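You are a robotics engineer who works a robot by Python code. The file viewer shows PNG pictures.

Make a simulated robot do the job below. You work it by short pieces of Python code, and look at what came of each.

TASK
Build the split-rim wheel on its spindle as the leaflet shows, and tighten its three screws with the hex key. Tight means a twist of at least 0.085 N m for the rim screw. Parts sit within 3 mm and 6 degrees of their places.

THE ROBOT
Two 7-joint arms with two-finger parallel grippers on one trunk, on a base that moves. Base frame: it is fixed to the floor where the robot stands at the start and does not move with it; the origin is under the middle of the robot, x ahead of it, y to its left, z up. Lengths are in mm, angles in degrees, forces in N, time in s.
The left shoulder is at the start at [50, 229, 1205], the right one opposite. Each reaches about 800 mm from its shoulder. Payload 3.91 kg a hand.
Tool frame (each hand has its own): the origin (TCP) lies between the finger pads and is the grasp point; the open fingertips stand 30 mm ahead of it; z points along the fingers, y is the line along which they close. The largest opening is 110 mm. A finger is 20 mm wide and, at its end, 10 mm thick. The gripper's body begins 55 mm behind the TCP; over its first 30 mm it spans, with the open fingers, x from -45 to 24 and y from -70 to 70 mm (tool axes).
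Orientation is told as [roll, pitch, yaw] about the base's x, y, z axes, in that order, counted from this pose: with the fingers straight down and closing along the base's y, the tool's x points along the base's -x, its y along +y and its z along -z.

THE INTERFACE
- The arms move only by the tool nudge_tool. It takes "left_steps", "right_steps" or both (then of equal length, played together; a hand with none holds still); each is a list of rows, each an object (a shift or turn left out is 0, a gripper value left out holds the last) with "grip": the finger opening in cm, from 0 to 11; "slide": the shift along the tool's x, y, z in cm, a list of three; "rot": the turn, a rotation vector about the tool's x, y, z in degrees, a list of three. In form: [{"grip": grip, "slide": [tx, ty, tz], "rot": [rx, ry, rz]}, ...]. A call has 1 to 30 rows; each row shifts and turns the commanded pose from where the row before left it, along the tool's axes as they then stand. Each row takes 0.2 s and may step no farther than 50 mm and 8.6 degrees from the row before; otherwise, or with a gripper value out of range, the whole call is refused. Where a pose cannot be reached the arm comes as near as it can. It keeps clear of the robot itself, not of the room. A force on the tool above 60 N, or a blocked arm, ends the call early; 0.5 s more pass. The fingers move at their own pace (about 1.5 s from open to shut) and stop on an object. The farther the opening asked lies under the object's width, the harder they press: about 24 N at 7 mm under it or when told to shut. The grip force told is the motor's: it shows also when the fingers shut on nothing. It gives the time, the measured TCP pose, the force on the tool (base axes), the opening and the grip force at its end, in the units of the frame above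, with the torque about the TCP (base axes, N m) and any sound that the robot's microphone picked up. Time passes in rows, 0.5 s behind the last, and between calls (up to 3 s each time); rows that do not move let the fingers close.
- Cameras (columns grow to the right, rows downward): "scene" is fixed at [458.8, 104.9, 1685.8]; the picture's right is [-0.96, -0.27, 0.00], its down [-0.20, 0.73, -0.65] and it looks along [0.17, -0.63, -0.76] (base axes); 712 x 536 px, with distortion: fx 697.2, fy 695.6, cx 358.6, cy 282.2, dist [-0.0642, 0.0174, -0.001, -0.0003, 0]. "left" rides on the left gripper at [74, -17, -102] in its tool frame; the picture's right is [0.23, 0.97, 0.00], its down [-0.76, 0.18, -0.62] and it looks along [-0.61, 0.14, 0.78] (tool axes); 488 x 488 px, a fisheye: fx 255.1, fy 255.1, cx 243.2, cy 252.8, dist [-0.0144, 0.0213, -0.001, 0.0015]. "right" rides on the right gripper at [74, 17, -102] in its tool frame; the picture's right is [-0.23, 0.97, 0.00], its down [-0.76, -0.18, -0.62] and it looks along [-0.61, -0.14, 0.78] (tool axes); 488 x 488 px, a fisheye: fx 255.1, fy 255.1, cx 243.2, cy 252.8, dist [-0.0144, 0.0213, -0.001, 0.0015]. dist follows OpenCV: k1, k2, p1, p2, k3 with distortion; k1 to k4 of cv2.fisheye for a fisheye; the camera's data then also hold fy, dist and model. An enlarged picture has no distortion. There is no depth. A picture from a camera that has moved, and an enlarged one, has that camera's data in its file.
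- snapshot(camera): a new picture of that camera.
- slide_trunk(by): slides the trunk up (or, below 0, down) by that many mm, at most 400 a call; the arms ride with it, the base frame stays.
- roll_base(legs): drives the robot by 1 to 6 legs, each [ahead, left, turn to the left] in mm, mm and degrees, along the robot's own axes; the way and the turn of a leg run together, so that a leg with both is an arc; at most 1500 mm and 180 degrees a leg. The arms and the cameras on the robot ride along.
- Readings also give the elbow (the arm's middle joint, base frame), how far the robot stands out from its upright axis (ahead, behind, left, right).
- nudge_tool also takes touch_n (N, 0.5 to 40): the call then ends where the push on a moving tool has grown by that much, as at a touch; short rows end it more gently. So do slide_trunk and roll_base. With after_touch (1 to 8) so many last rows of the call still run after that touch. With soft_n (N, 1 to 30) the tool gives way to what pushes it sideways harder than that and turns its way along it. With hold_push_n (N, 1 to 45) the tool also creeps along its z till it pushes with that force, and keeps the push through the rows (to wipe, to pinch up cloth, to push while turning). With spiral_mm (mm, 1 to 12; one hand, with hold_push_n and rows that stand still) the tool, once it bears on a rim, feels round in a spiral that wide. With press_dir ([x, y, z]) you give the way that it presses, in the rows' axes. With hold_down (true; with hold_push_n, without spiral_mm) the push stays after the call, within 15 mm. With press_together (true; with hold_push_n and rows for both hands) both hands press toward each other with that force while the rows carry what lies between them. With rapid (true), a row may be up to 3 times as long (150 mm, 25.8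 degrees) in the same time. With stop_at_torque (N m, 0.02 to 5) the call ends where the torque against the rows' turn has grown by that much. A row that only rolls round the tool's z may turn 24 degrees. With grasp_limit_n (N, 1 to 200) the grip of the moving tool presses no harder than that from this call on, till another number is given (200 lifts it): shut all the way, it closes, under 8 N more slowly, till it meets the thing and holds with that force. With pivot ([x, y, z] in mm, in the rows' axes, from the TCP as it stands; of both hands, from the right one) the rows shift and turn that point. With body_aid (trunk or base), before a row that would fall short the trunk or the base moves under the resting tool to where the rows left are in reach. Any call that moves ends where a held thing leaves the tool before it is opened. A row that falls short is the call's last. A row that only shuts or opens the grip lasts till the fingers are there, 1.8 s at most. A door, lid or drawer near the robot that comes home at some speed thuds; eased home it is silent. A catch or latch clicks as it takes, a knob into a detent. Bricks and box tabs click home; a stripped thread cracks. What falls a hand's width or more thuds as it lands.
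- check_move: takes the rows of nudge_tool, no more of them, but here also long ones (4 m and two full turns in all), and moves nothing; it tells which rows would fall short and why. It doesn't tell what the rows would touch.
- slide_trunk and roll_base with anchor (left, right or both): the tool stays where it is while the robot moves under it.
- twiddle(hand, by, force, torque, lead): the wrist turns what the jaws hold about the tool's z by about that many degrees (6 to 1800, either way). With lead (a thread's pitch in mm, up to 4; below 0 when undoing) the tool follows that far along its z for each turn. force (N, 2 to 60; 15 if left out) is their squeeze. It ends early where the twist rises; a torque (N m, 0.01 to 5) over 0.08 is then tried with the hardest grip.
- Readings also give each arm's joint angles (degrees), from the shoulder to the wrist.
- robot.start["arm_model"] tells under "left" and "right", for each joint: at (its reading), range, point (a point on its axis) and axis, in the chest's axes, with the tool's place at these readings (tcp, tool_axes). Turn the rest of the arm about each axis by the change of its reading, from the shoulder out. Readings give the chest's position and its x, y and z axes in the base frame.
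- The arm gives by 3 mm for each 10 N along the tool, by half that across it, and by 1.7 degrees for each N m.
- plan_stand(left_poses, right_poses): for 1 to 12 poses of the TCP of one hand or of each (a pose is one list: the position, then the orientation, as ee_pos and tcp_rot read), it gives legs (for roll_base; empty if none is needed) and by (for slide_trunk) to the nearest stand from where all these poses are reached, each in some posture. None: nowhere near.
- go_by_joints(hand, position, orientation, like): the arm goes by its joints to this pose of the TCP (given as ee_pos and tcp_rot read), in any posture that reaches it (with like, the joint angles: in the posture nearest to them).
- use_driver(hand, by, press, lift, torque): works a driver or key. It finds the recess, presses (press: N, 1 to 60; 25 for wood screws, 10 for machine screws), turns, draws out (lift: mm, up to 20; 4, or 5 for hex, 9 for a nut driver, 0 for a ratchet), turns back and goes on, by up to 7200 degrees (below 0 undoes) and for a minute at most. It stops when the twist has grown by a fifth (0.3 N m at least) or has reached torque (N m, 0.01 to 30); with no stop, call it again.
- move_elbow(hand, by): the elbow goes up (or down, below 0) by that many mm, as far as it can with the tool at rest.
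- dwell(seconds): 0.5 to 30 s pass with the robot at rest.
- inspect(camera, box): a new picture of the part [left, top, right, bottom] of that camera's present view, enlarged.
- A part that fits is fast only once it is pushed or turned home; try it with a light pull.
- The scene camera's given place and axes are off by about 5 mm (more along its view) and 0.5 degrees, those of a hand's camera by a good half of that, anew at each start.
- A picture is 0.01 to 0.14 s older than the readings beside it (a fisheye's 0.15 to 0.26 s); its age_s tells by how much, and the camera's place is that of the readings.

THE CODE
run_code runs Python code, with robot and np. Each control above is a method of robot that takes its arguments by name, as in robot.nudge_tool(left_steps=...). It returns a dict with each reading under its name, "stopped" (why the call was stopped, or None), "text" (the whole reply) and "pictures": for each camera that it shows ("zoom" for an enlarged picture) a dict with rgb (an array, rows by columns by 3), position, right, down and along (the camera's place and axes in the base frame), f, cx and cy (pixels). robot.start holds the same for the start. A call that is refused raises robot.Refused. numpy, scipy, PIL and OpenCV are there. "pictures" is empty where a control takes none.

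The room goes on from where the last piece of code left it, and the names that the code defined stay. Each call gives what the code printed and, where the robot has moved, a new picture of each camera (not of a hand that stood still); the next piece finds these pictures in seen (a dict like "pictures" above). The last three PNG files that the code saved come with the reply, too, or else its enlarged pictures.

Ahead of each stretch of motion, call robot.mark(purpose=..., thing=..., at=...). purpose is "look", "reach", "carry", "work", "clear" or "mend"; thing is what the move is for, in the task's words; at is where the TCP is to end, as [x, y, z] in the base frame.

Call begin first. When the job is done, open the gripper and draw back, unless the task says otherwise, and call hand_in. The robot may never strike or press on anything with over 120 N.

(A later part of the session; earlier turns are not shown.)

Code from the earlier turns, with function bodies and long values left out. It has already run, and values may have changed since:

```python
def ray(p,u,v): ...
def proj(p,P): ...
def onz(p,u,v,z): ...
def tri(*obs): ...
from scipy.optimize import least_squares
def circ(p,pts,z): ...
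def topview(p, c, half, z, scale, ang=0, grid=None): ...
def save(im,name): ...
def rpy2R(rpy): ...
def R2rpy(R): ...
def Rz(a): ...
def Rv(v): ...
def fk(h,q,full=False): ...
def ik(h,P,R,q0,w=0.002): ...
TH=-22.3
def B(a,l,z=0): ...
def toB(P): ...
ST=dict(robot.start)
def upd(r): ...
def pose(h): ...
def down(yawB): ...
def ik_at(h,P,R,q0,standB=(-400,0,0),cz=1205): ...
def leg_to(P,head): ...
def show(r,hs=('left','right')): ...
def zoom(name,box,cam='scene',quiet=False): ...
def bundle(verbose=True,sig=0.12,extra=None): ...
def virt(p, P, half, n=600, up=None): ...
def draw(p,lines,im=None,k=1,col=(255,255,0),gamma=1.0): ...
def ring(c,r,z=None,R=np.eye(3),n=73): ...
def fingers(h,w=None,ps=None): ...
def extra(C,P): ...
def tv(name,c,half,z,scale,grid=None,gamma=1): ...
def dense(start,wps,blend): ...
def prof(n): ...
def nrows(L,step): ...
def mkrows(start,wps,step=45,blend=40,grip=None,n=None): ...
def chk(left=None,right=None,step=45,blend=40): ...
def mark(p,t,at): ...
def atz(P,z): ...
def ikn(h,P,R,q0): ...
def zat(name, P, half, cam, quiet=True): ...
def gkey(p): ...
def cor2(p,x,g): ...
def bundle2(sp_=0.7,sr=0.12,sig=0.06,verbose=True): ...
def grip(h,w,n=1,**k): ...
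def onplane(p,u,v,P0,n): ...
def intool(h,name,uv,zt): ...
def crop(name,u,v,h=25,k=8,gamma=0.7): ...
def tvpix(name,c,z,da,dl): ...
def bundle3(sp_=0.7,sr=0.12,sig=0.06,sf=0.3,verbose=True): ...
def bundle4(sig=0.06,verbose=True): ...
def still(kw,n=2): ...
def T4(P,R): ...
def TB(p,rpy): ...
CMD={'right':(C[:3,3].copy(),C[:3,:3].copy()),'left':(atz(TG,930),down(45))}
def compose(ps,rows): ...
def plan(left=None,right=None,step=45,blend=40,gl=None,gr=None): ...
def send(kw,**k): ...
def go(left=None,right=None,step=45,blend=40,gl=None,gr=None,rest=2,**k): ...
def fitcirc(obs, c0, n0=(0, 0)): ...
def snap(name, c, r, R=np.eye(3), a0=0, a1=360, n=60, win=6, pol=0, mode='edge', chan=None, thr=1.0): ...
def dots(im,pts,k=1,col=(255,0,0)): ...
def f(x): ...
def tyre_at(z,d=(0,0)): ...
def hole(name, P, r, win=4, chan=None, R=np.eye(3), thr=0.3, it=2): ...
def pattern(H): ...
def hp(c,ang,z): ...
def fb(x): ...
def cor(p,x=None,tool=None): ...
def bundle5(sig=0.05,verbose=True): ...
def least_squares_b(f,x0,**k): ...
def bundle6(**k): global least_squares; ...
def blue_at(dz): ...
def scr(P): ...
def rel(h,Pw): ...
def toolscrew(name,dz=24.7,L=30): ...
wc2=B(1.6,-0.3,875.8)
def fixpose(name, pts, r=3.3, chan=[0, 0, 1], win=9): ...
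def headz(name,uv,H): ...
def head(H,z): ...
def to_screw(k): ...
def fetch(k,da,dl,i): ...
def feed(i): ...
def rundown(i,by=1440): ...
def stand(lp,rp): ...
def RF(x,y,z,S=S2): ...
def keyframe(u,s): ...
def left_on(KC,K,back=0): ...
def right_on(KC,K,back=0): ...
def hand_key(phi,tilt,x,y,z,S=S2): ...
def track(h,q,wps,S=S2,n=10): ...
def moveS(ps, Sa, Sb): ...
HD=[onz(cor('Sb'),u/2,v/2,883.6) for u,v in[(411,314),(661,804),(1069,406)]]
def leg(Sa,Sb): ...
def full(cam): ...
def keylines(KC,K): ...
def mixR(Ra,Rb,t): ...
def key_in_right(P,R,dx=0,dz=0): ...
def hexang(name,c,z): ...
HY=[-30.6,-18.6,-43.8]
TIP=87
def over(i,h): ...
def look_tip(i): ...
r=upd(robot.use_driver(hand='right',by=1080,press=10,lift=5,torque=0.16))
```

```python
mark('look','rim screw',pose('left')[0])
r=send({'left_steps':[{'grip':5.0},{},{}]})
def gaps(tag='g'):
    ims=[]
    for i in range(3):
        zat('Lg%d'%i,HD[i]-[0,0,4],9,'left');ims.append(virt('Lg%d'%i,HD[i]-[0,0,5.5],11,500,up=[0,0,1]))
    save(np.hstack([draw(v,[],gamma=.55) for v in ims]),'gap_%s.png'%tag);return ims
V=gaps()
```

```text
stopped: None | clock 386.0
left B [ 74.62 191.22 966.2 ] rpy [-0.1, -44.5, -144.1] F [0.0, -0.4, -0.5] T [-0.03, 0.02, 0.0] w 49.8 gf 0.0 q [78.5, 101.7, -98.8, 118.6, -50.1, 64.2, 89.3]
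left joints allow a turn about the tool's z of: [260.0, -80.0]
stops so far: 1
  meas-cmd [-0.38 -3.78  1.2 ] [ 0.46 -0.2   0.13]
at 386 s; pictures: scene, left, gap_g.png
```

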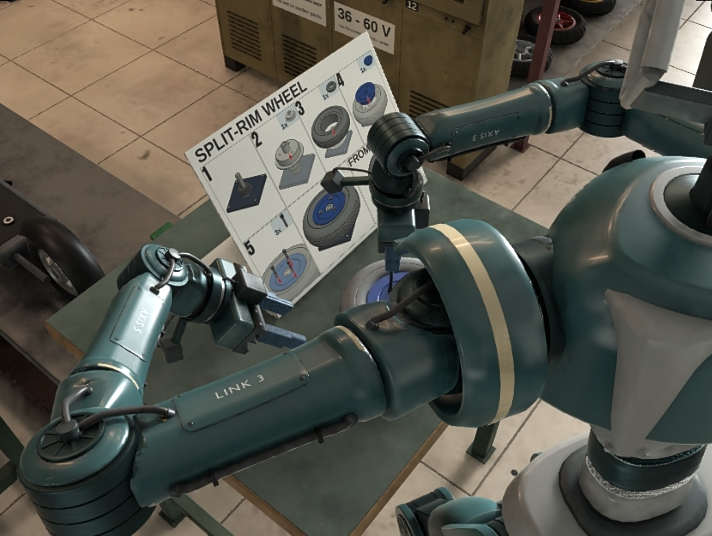

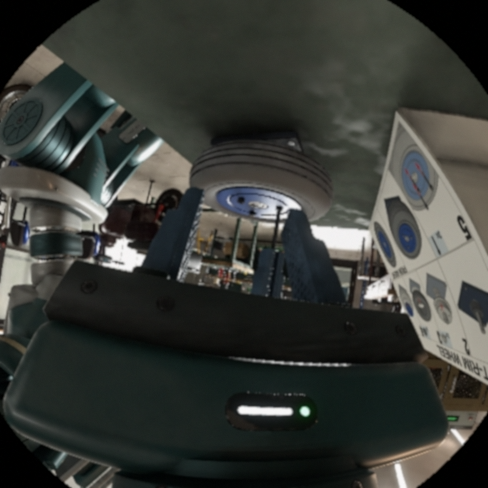

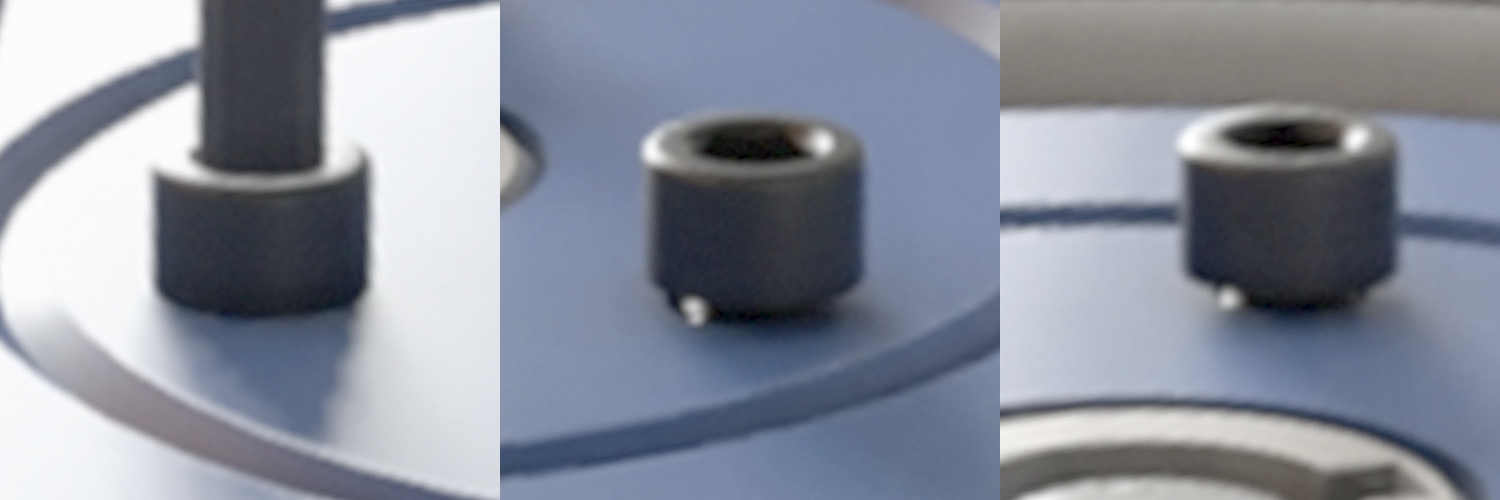

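```python
def test_tight(tq=0.14,n=20,d=2.0):
    y0=ST['right_tcp_rot'][2];CMD['right']=pose('right')
    r=send({'right_steps':[{'slide':[0,0,0.1]}]+[{'rot':[0,0,d]}]*n},stop_at_torque=tq)
    print('turned',(y0-ST['right_tcp_rot'][2]+180)%360-180)
    ts=[ST['right_torque'][2]];return r
mark('work','rim screw',pose('right')[0])
r=test_tight()
V=gaps('h')
```

```text
stopped: stopped in row 7 (right hand): the torque grew by the amount asked; the commanded pose is now the measured one | clock 387.8
right B [ 32.24  -1.91 965.5 ] rpy [0.2, -0.6, -172.0] F [0.4, -0.7, 0.7] T [-0.05, -0.01, 0.01] w 4.6 gf 23.8 q [82.2, -11.0, -89.5, 82.6, -97.7, 91.7, 31.1]
right joints allow a turn about the tool's z of: [140.0, -200.0]
stops so far: 1
stopped in row 7 (right hand): the torque grew by the amount asked; the commanded pose is now the measured one
  meas-cmd [ 0.36 -0.06  1.  ] [ 0.1   0.47 32.2 ]
  CMD reset
turned 7.800000000000011
at 388 s; pictures: scene, right, gap_h.png
```

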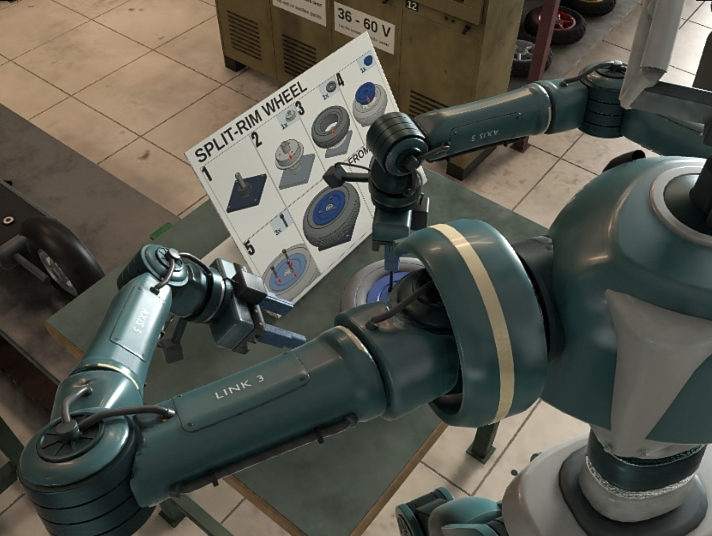

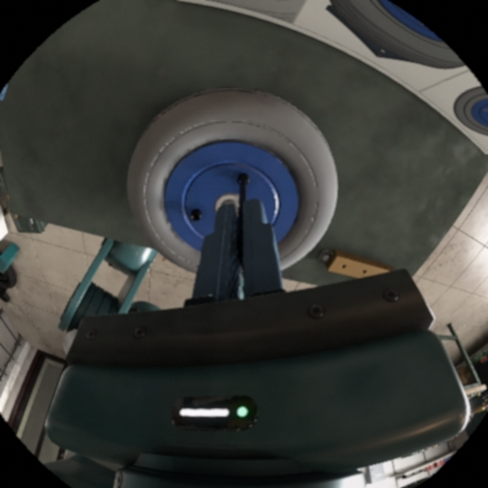

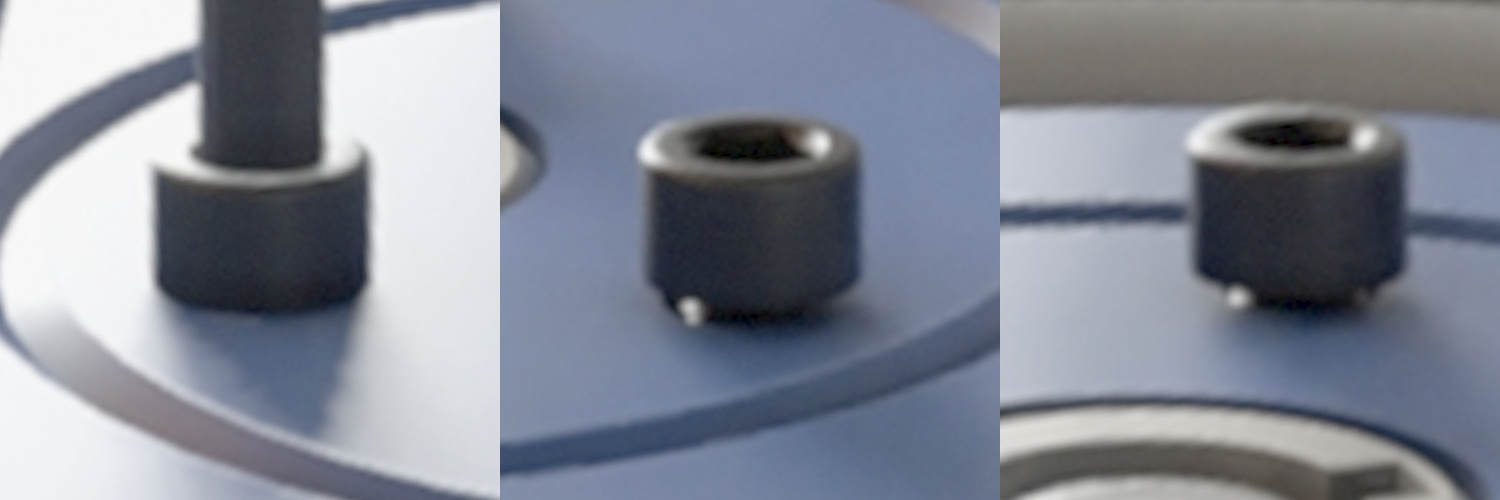

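```python
def next_screw(i):
    P,R=pose('right');CMD['right']=(P,R);mark('carry','hex key',over(i,7)[0])
    T_=over(i,7)
    r=send({'right_steps':[{'slide':[0,0,-0.3]},{'slide':[0,0,-0.7]}]+mkrows((P+R@[0,0,-10],R),[(atz((P+T_[0])/2,988),mixR(R,T_[1],0.5)),T_],step=46,blend=60)+[{}]*3})
    look_tip(i)
next_screw(1)
```

```text
stopped: None | clock 392.8
right B [-11.95  26.23 979.2 ] rpy [-0.1, 0.2, -41.3] F [-0.4, 0.8, -0.9] T [0.0, -0.01, 0.0] w 4.6 gf 23.9 q [86.4, -11.5, -91.9, 92.3, -93.4, 89.1, -89.1]
right joints allow a turn about the tool's z of: [270.0, -80.0]
stops so far: 1
  meas-cmd [0.63 0.31 1.6 ] [-0.03  0.22 -0.4 ]
at 393 s; pictures: scene, right, tip.png, tip2.png
```

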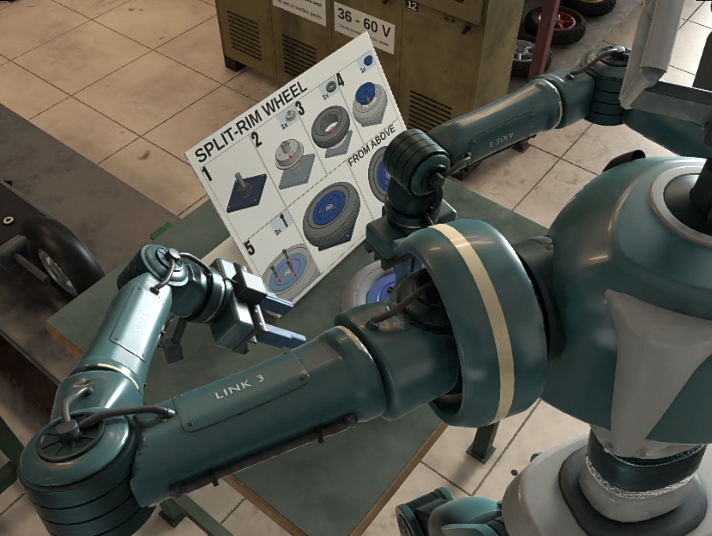

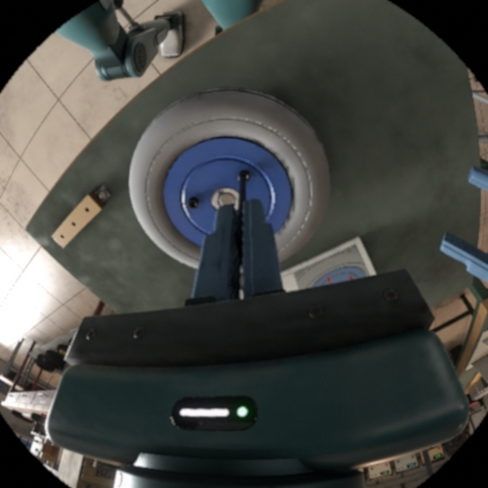

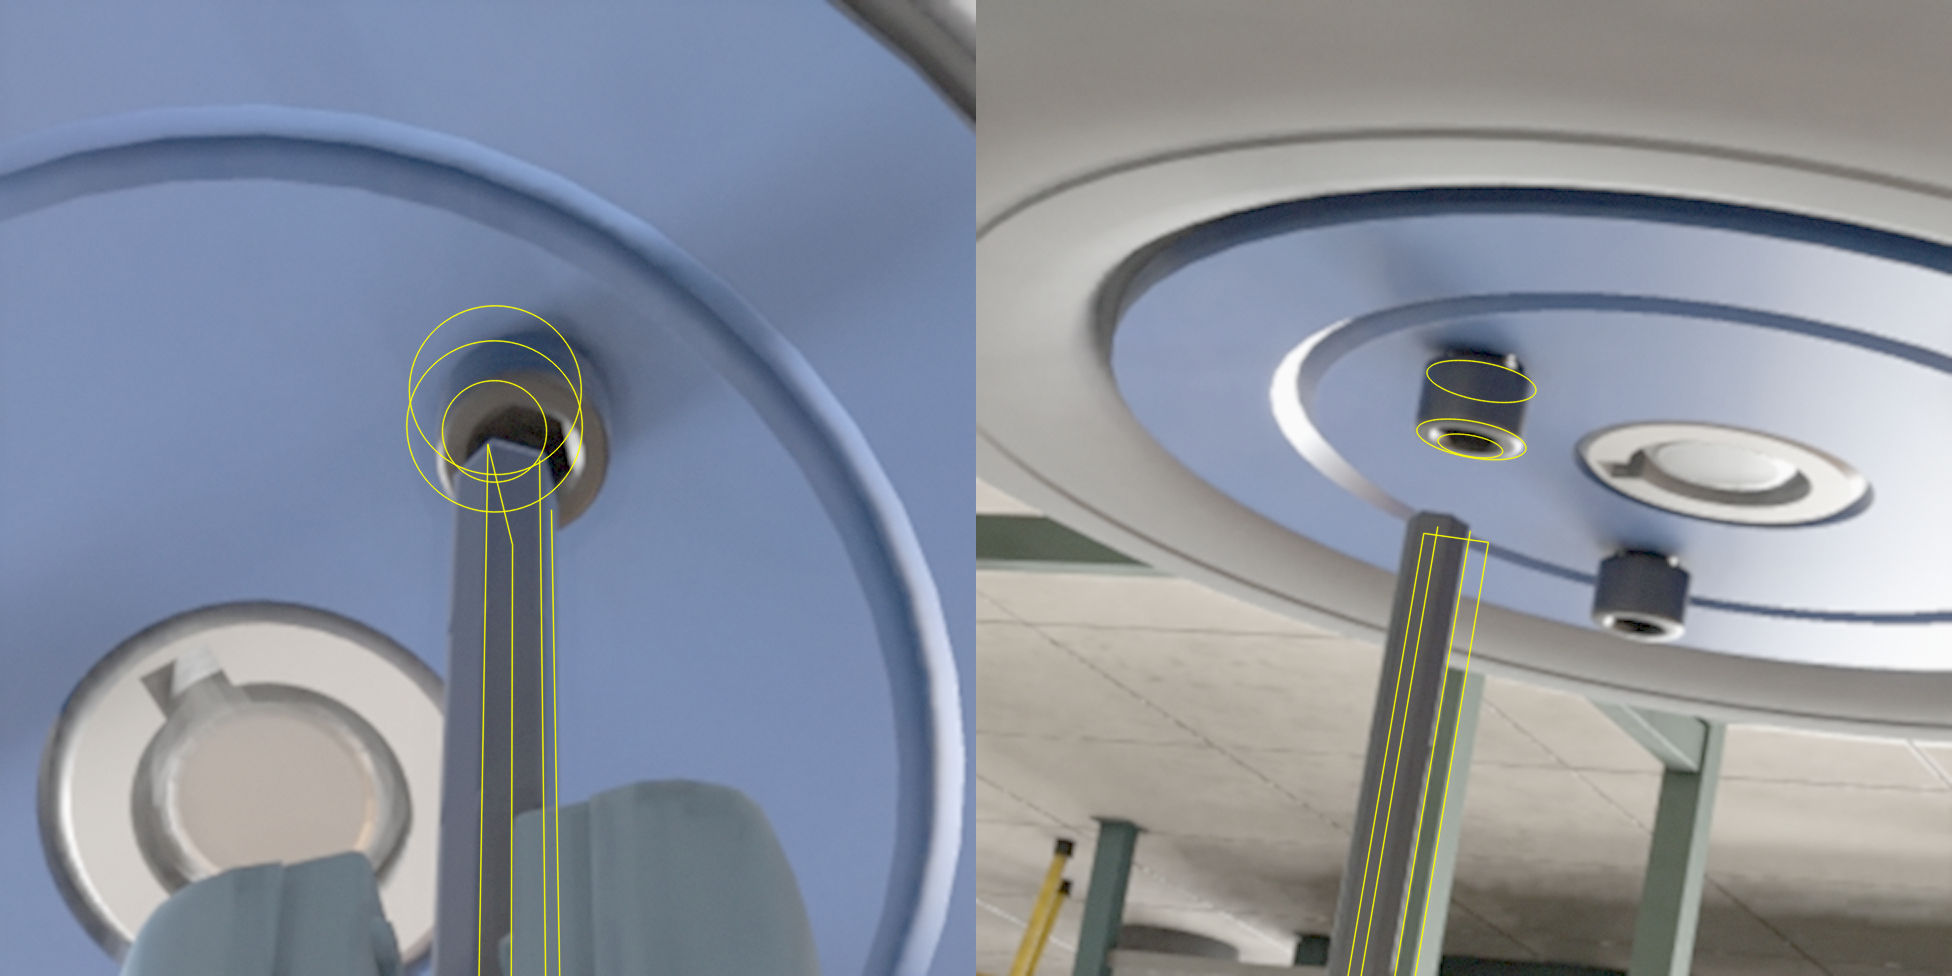

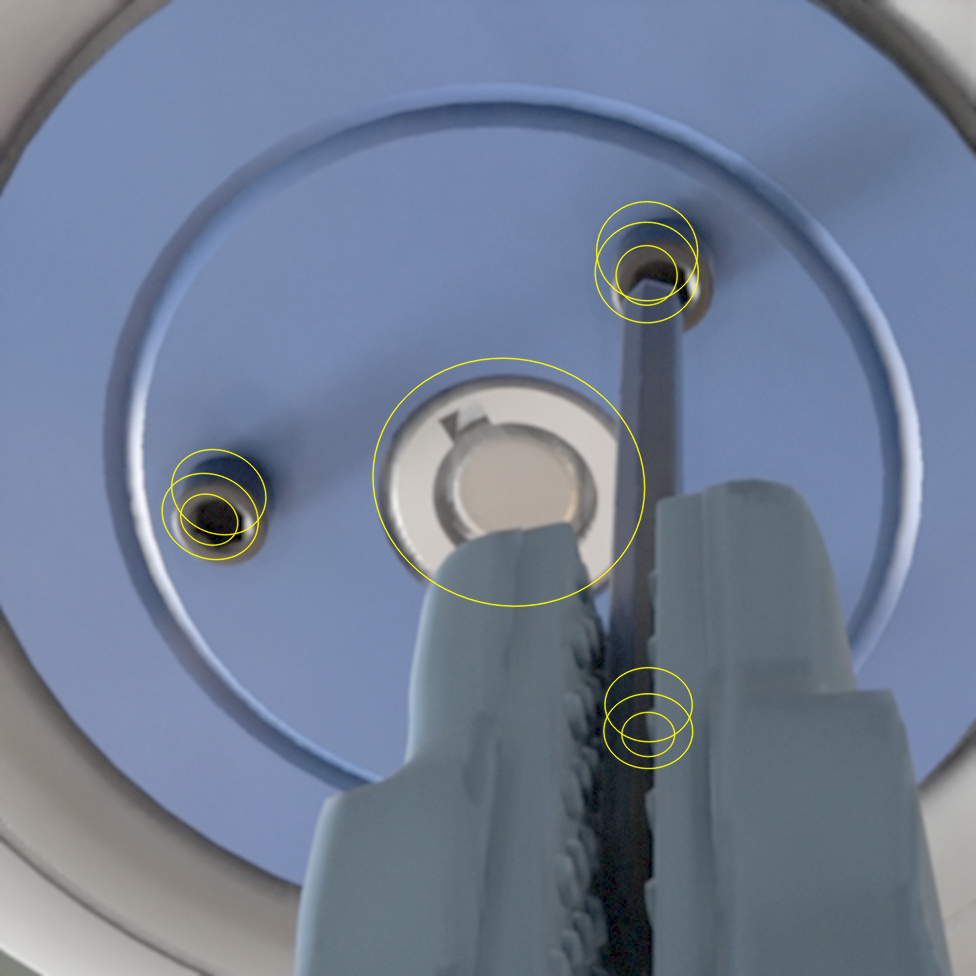

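```python
def tip_offset(hr,tr,hl,tl):
    P,R=pose('right');T_=P+R@[0,0,TIP]
    def f(d): return np.r_[(proj(cor('Ta'),T_+d)[0]-proj(cor('Ta'),T_)[0])-(np.array(hr)-tr),(proj(cor('Tb'),T_+d)[0]-proj(cor('Tb'),T_)[0])-(np.array(hl)-tl)]
    s=least_squares(f,[0,0,-7.]);print('head-tip',Rz(-TH)@s.x,'res',s.fun);return s.x
d=tip_offset((261.5,228.5),(250,247),(247,219),(231,261.5))
```

```text
head-tip [ 1.66  0.41 -7.87] res [-0.02  0.72 -0.99 -0.64]
at 393 s; pictures: none, as the robot has not moved
```

```python
a1=toB(onz(cor('Tc'),330.5,144,883.3));a2=toB(onz(cor('Tc'),108,260.5,883.3));dd=a1-a2;wy=np.degrees(np.arctan2(-dd[0],dd[1]));print('wheel turn',wy,np.linalg.norm(dd))
Pc,Rc_=CMD['right']
r=go(right=[(Pc+[d[0],d[1],-2],Rz(wy+2.2+0.4)@Rc_)],step=8,rest=0)
mark('work','rim screw',over(1,-4)[0])
r=upd(robot.use_driver(hand='right',by=1080,press=10,lift=5,torque=0.16));show(r,['right'])
V=gaps('i')
```

```text
wheel turn -3.7468257800036273 51.957349209073215
stopped: None | clock 393.5
right B [-12.01  27.18 975.7 ] rpy [-0.1, 0.1, -42.0] F [-0.2, 0.1, -0.6] T [-0.01, 0.02, 0.0] w 4.6 gf 23.6 q [86.1, -11.8, -92.2, 91.7, -93.6, 88.9, -88.7]
right joints allow a turn about the tool's z of: [270.0, -80.0]
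stops so far: 1
  meas-cmd [-1.09  0.85  0.1 ] [-0.06  0.13  0.05]
stopped: the twist has grown | clock 446.3
right B [-11.62  27.01 966.5 ] rpy [-0.1, 0.0, -164.8] F [0.2, 0.2, 0.1] T [-0.01, -0.02, 0.0] w 4.6 gf 24.0 q [85.8, -11.7, -93.6, 91.9, -94.3, 87.4, 34.2]
stops so far: 1
turned: 280.0
stopped: the twist has grown
at 446 s; pictures: scene, right, gap_i.png
```

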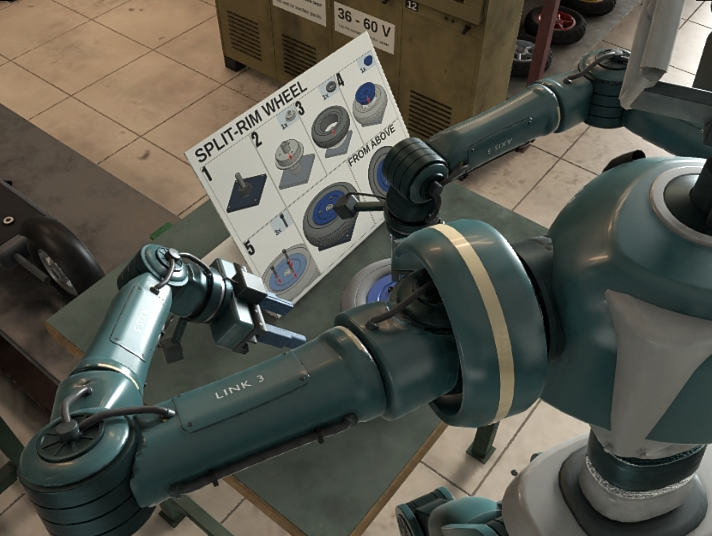

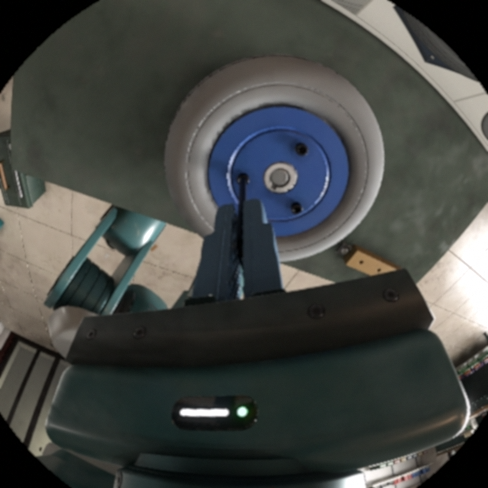

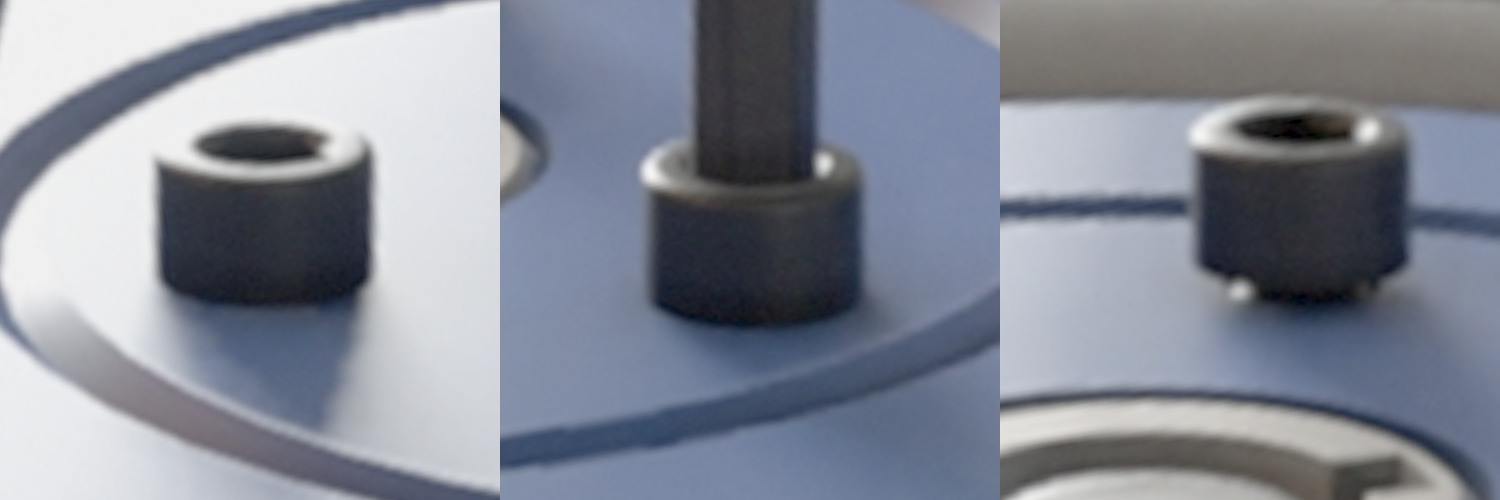

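```python
r=test_tight()
zat('Tc',atz(wc2,880),48,'right');zat('Hr2',HD[2],9,'right');zat('Hr0',HD[0],9,'right')
save(np.hstack([tv('Hr2',HD[2],7,883.2,36,1,gamma=.45),tv('Hr0',HD[0],7,882,36,1,gamma=.45)]),'hex.png')
```

```text
stopped: stopped in row 5 (right hand): the torque grew by the amount asked; the commanded pose is now the measured one | clock 447.7
right B [-11.27  27.48 966.5 ] rpy [0.1, -0.1, -169.2] F [-0.1, -0.7, 0.7] T [-0.03, -0.01, 0.03] w 4.6 gf 24.0 q [85.7, -11.9, -93.6, 91.7, -94.3, 87.5, 38.5]
right joints allow a turn about the tool's z of: [130.0, -210.0]
stops so far: 1
stopped in row 5 (right hand): the torque grew by the amount asked; the commanded pose is now the measured one
  meas-cmd [0.35 0.47 1.  ] [-0.18 -0.01 35.6 ]
  CMD reset
turned 4.399999999999977
at 448 s; pictures: scene, right, hex.png
```

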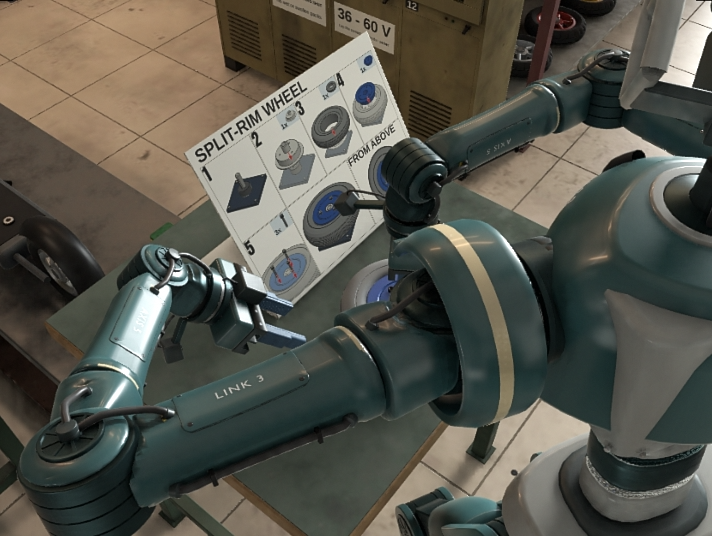

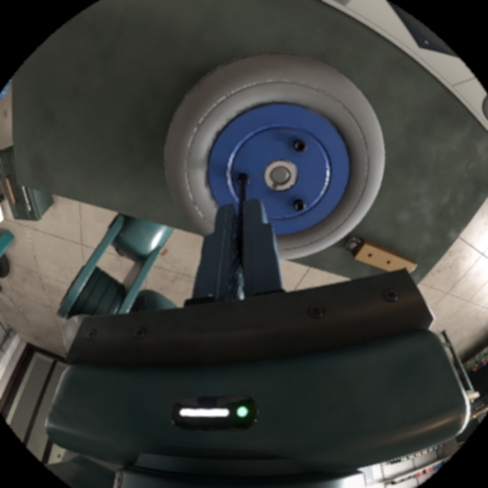

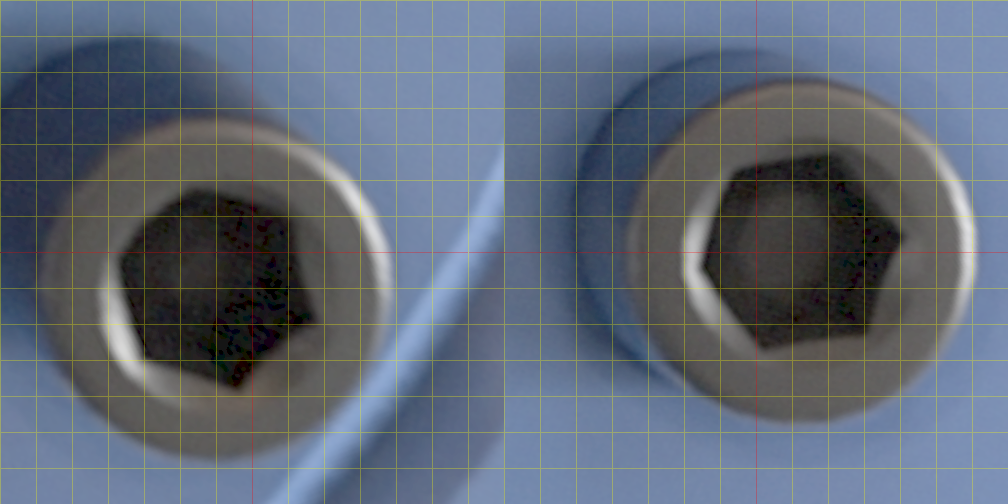

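```python
HD0=[h.copy() for h in HD]
HD[2]=HD0[2]+Rz(TH)@[-1.05,0.97,0];HD[0]=HD0[0]+Rz(TH)@[0.05,-1.3,0];HD[1]=HD0[1]+Rz(TH)@[1.3,0.7,0];HY[2]=-47.7
next_screw(2)
```

```text
stopped: None | clock 452.0
right B [-14.84 -25.22 977.2 ] rpy [-0.1, 0.1, -70.2] F [-1.2, 0.1, 0.2] T [-0.04, 0.02, 0.0] w 4.6 gf 24.1 q [88.4, -2.8, -93.5, 98.0, -92.0, 86.8, -63.4]
right joints allow a turn about the tool's z of: [240.0, -100.0]
stops so far: 1
  meas-cmd [ 0.91 -0.36 -0.4 ] [ 0.01  0.14 -0.2 ]
at 452 s; pictures: scene, right, tip.png, tip2.png
```

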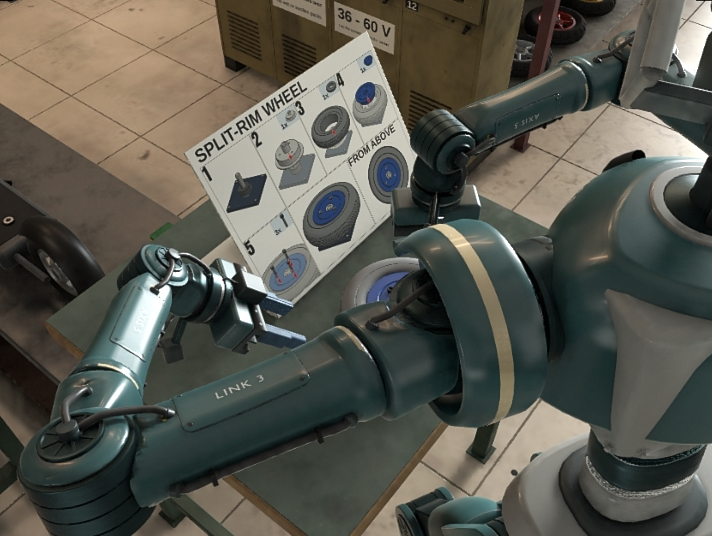

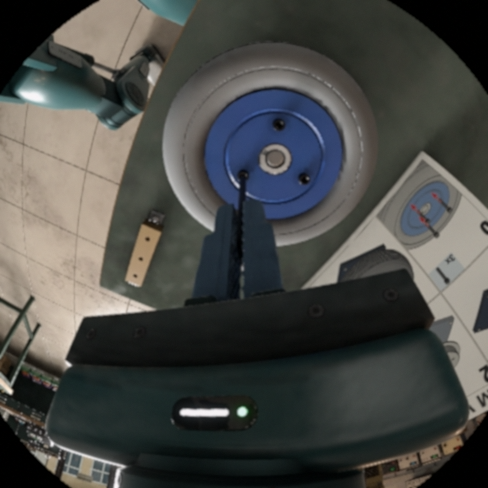

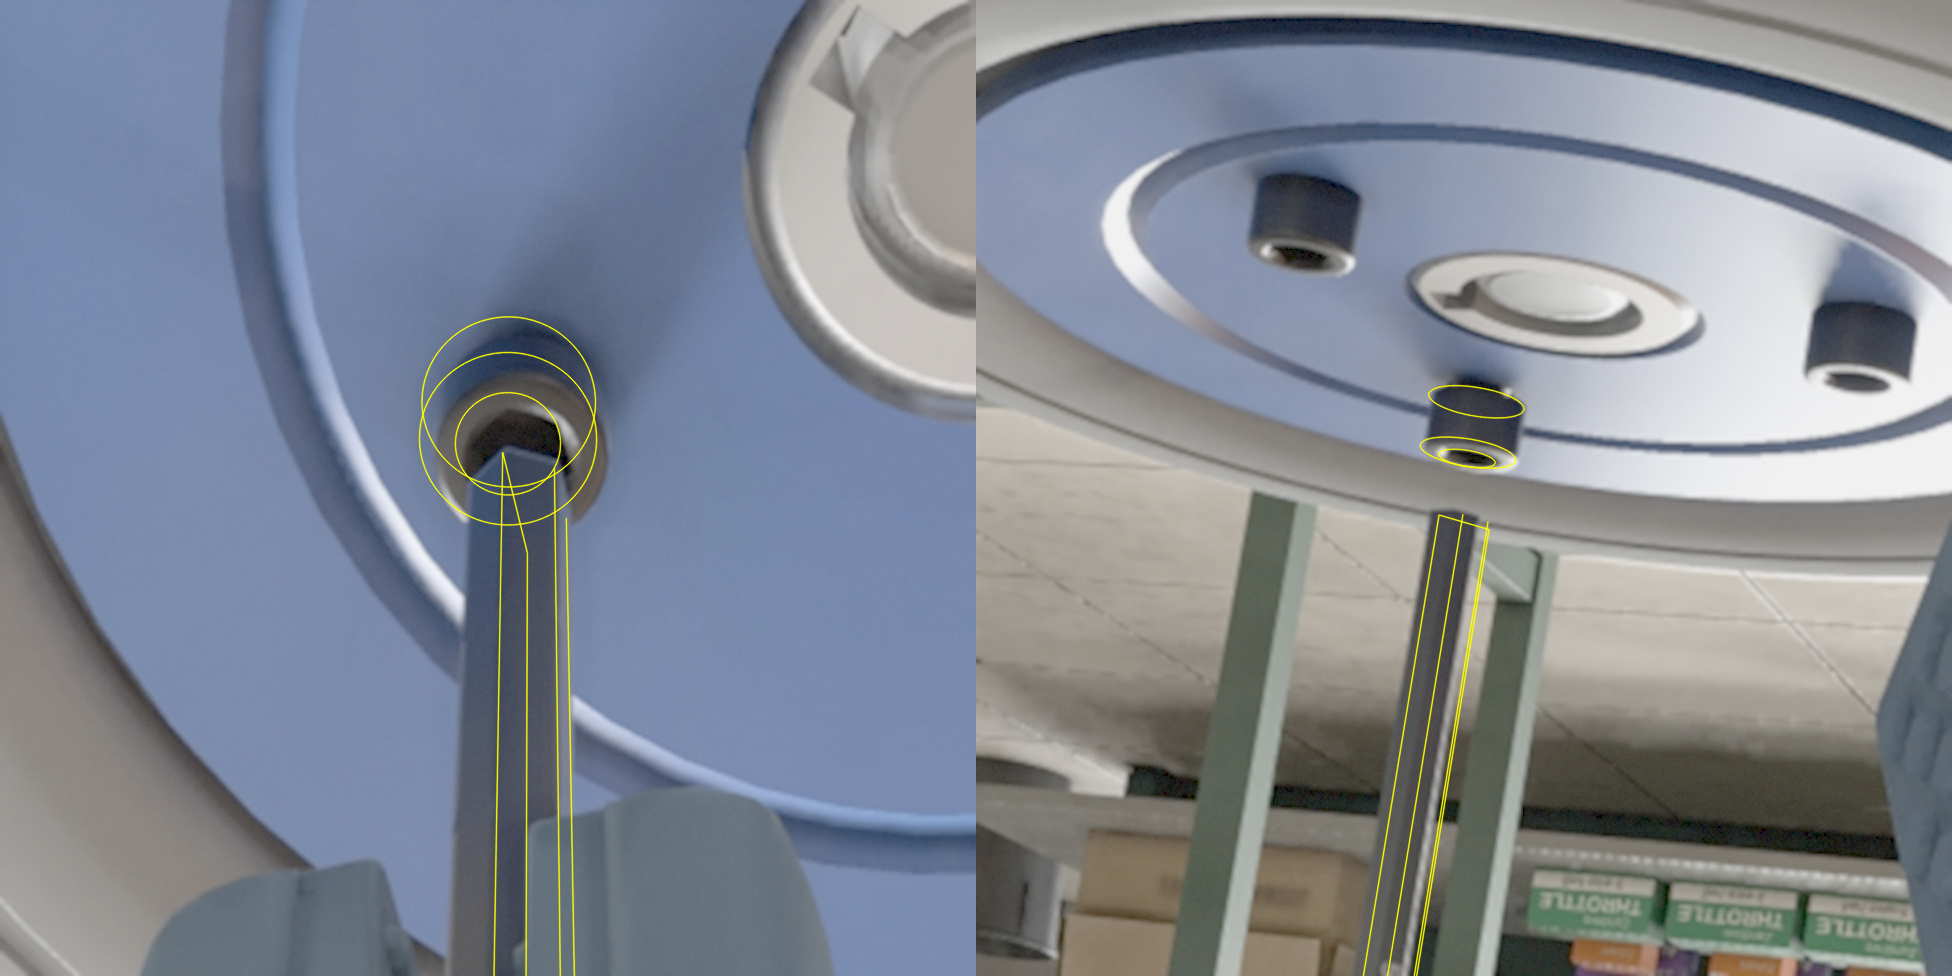

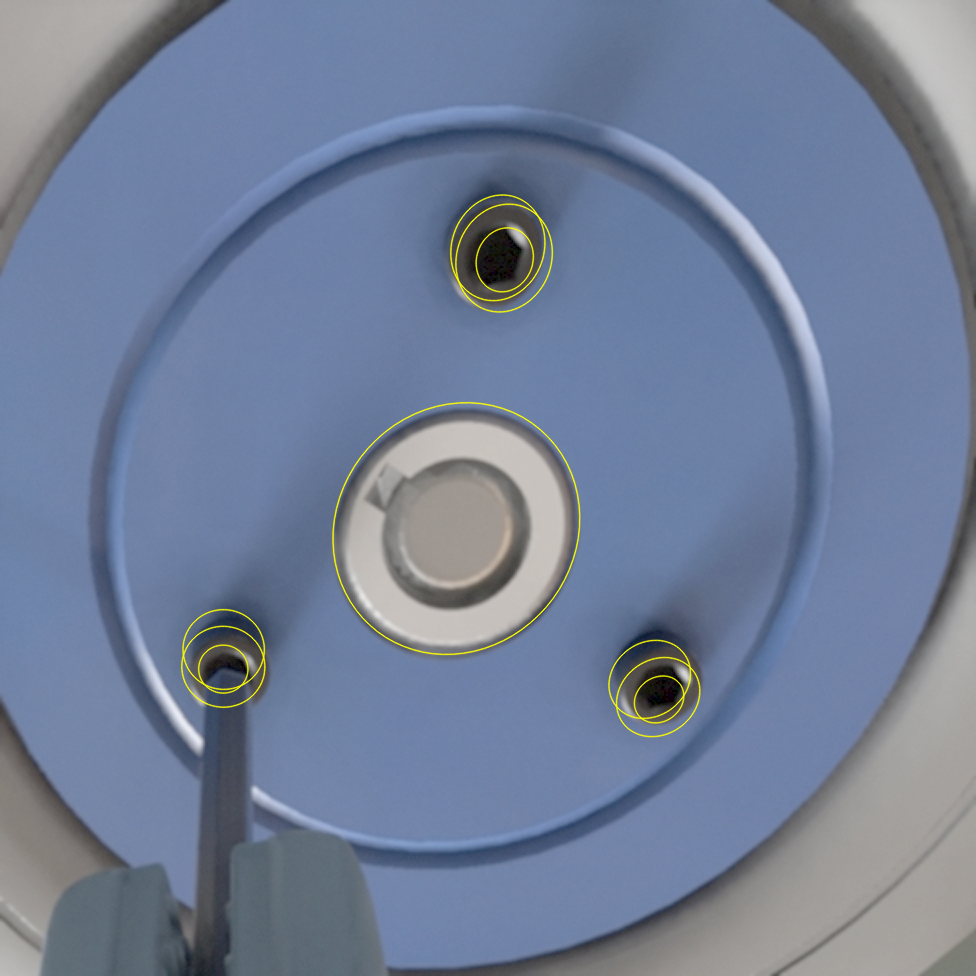

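```python
d=tip_offset((261,229.5),(258.5,249),(248.5,229),(238.5,259.5))
assert np.hypot(d[0],d[1])<1.4
mark('work','rim screw',over(2,-4)[0])
r=upd(robot.use_driver(hand='right',by=1080,press=10,lift=5,torque=0.16));show(r,['right'])
V=gaps('j')
```

```text
head-tip [ 0.56 -0.43 -6.78] res [ 0.45  0.72 -1.41 -0.77]
stopped: the twist has grown | clock 509.0
right B [-16.08 -25.62 966.7 ] rpy [0.0, -0.5, -104.3] F [-1.1, 0.6, -0.1] T [0.02, 0.07, 0.0] w 4.6 gf 24.6 q [86.8, -3.0, -94.2, 97.8, -93.8, 86.9, -29.1]
stops so far: 1
turned: 208.0
stopped: the twist has grown
at 509 s; pictures: scene, right, gap_j.png
```

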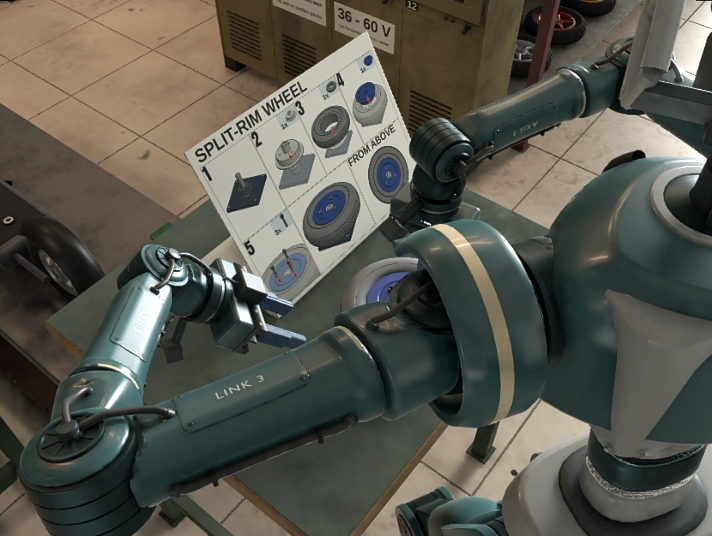

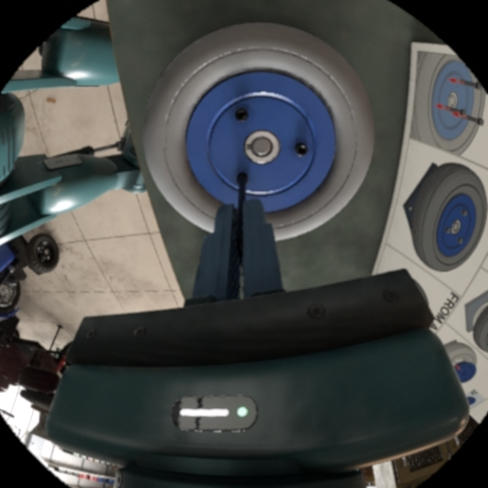

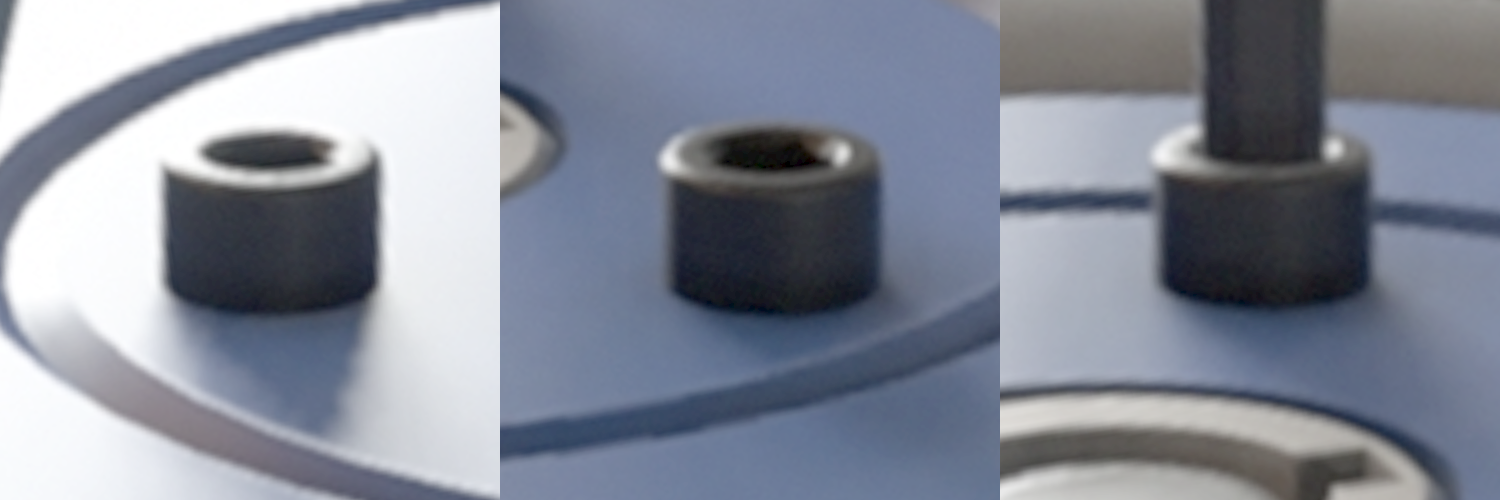

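```python
r=test_tight()
r=upd(robot.dwell(seconds=0.5))
for i in range(3): zat('Hr%d'%i,HD[i],9,'right')
zat('Tc',atz(wc2,876),16,'right')
save(np.hstack([tv('Hr%d'%i,HD[i],7,881.9,30,1,gamma=.45) for i in range(3)]),'hex.png')
save(tv('Tc',wc2,16,875.6,25,2,gamma=.7),'hub.png')
```

```text
stopped: stopped in row 5 (right hand): the torque grew by the amount asked; the commanded pose is now the measured one | clock 510.4
right B [-16.14 -25.75 966.6 ] rpy [-0.3, -0.3, -108.7] F [-0.7, 0.6, 0.6] T [-0.01, 0.02, 0.04] w 4.6 gf 23.7 q [86.7, -3.0, -94.1, 97.6, -93.7, 87.1, -24.8]
right joints allow a turn about the tool's z of: [200.0, -140.0]
stops so far: 1
stopped in row 5 (right hand): the torque grew by the amount asked; the commanded pose is now the measured one
  meas-cmd [-0.06 -0.12  0.9 ] [ 0.24  0.59 35.6 ]
  CMD reset
turned 4.400000000000006
at 511 s; pictures: scene, right, hex.png, hub.png
```

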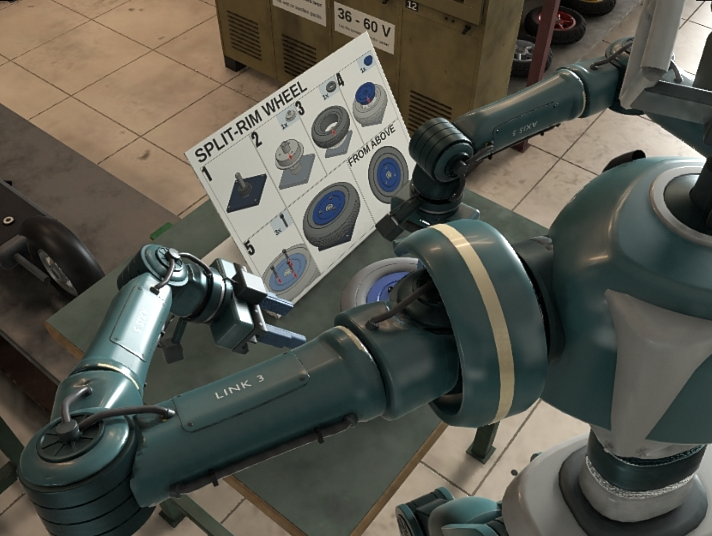

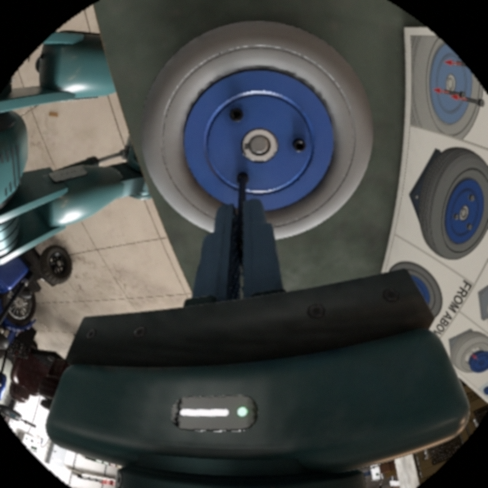

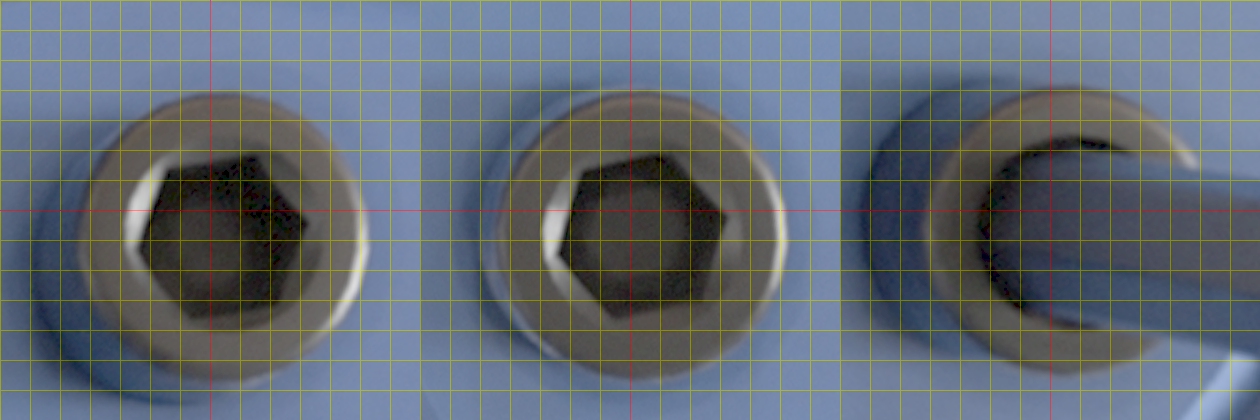

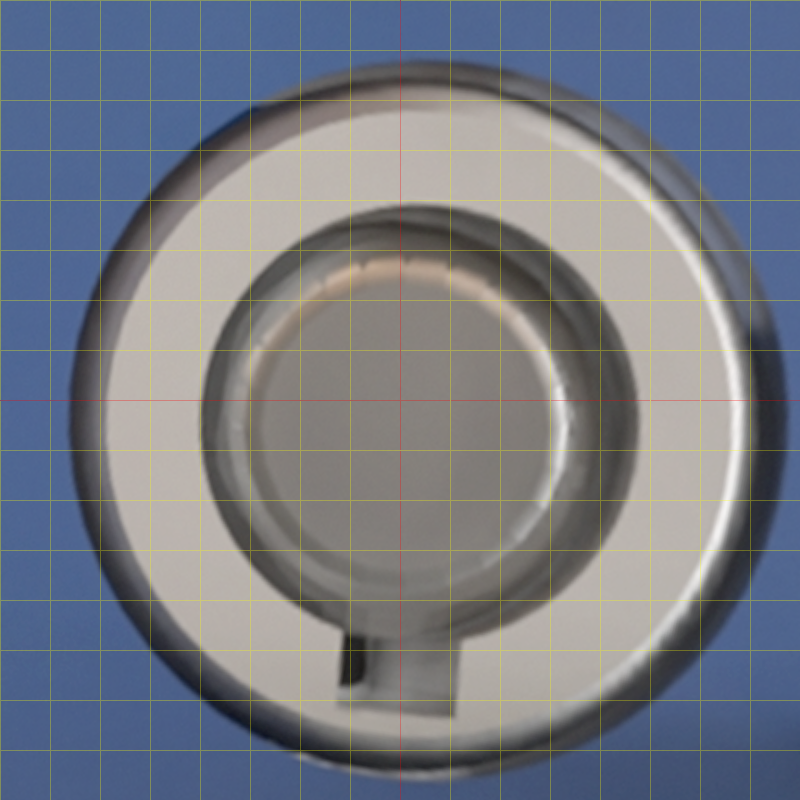

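```python
P,R=pose('right');CMD['right']=(P,R)
ctr=np.mean(HD,0);rv=HD[2]-ctr;rv[2]=0;tg=np.cross([0,0,1],rv)/np.linalg.norm(rv)
mark('work','split-rim wheel',P+tg*3)
r=go(right=[(P+tg*3.0,Rz(4.5)@R)],step=5,rest=3,touch_n=9)
def wheel_turn():
    for i in range(3): zat('Hr%d'%i,HD[i],9,'right')
    save(np.hstack([tv('Hr%d'%i,HD[i],8,881.9,30,1,gamma=.45) for i in range(3)]),'hex.png')
wheel_turn()
```

```text
stopped: None | clock 513.2
right B [-14.33 -26.2  967.  ] rpy [-0.5, 0.2, -104.4] F [-1.5, 1.8, 0.0] T [0.22, 0.16, 0.01] w 4.6 gf 24.3 q [86.6, -2.7, -94.0, 97.4, -93.4, 86.7, -29.8]
right joints allow a turn about the tool's z of: [210.0, -140.0]
stops so far: 1
  meas-cmd [-0.65  1.28  0.4 ] [ 0.47  0.27 -0.2 ]
at 513 s; pictures: scene, right, hex.png
```

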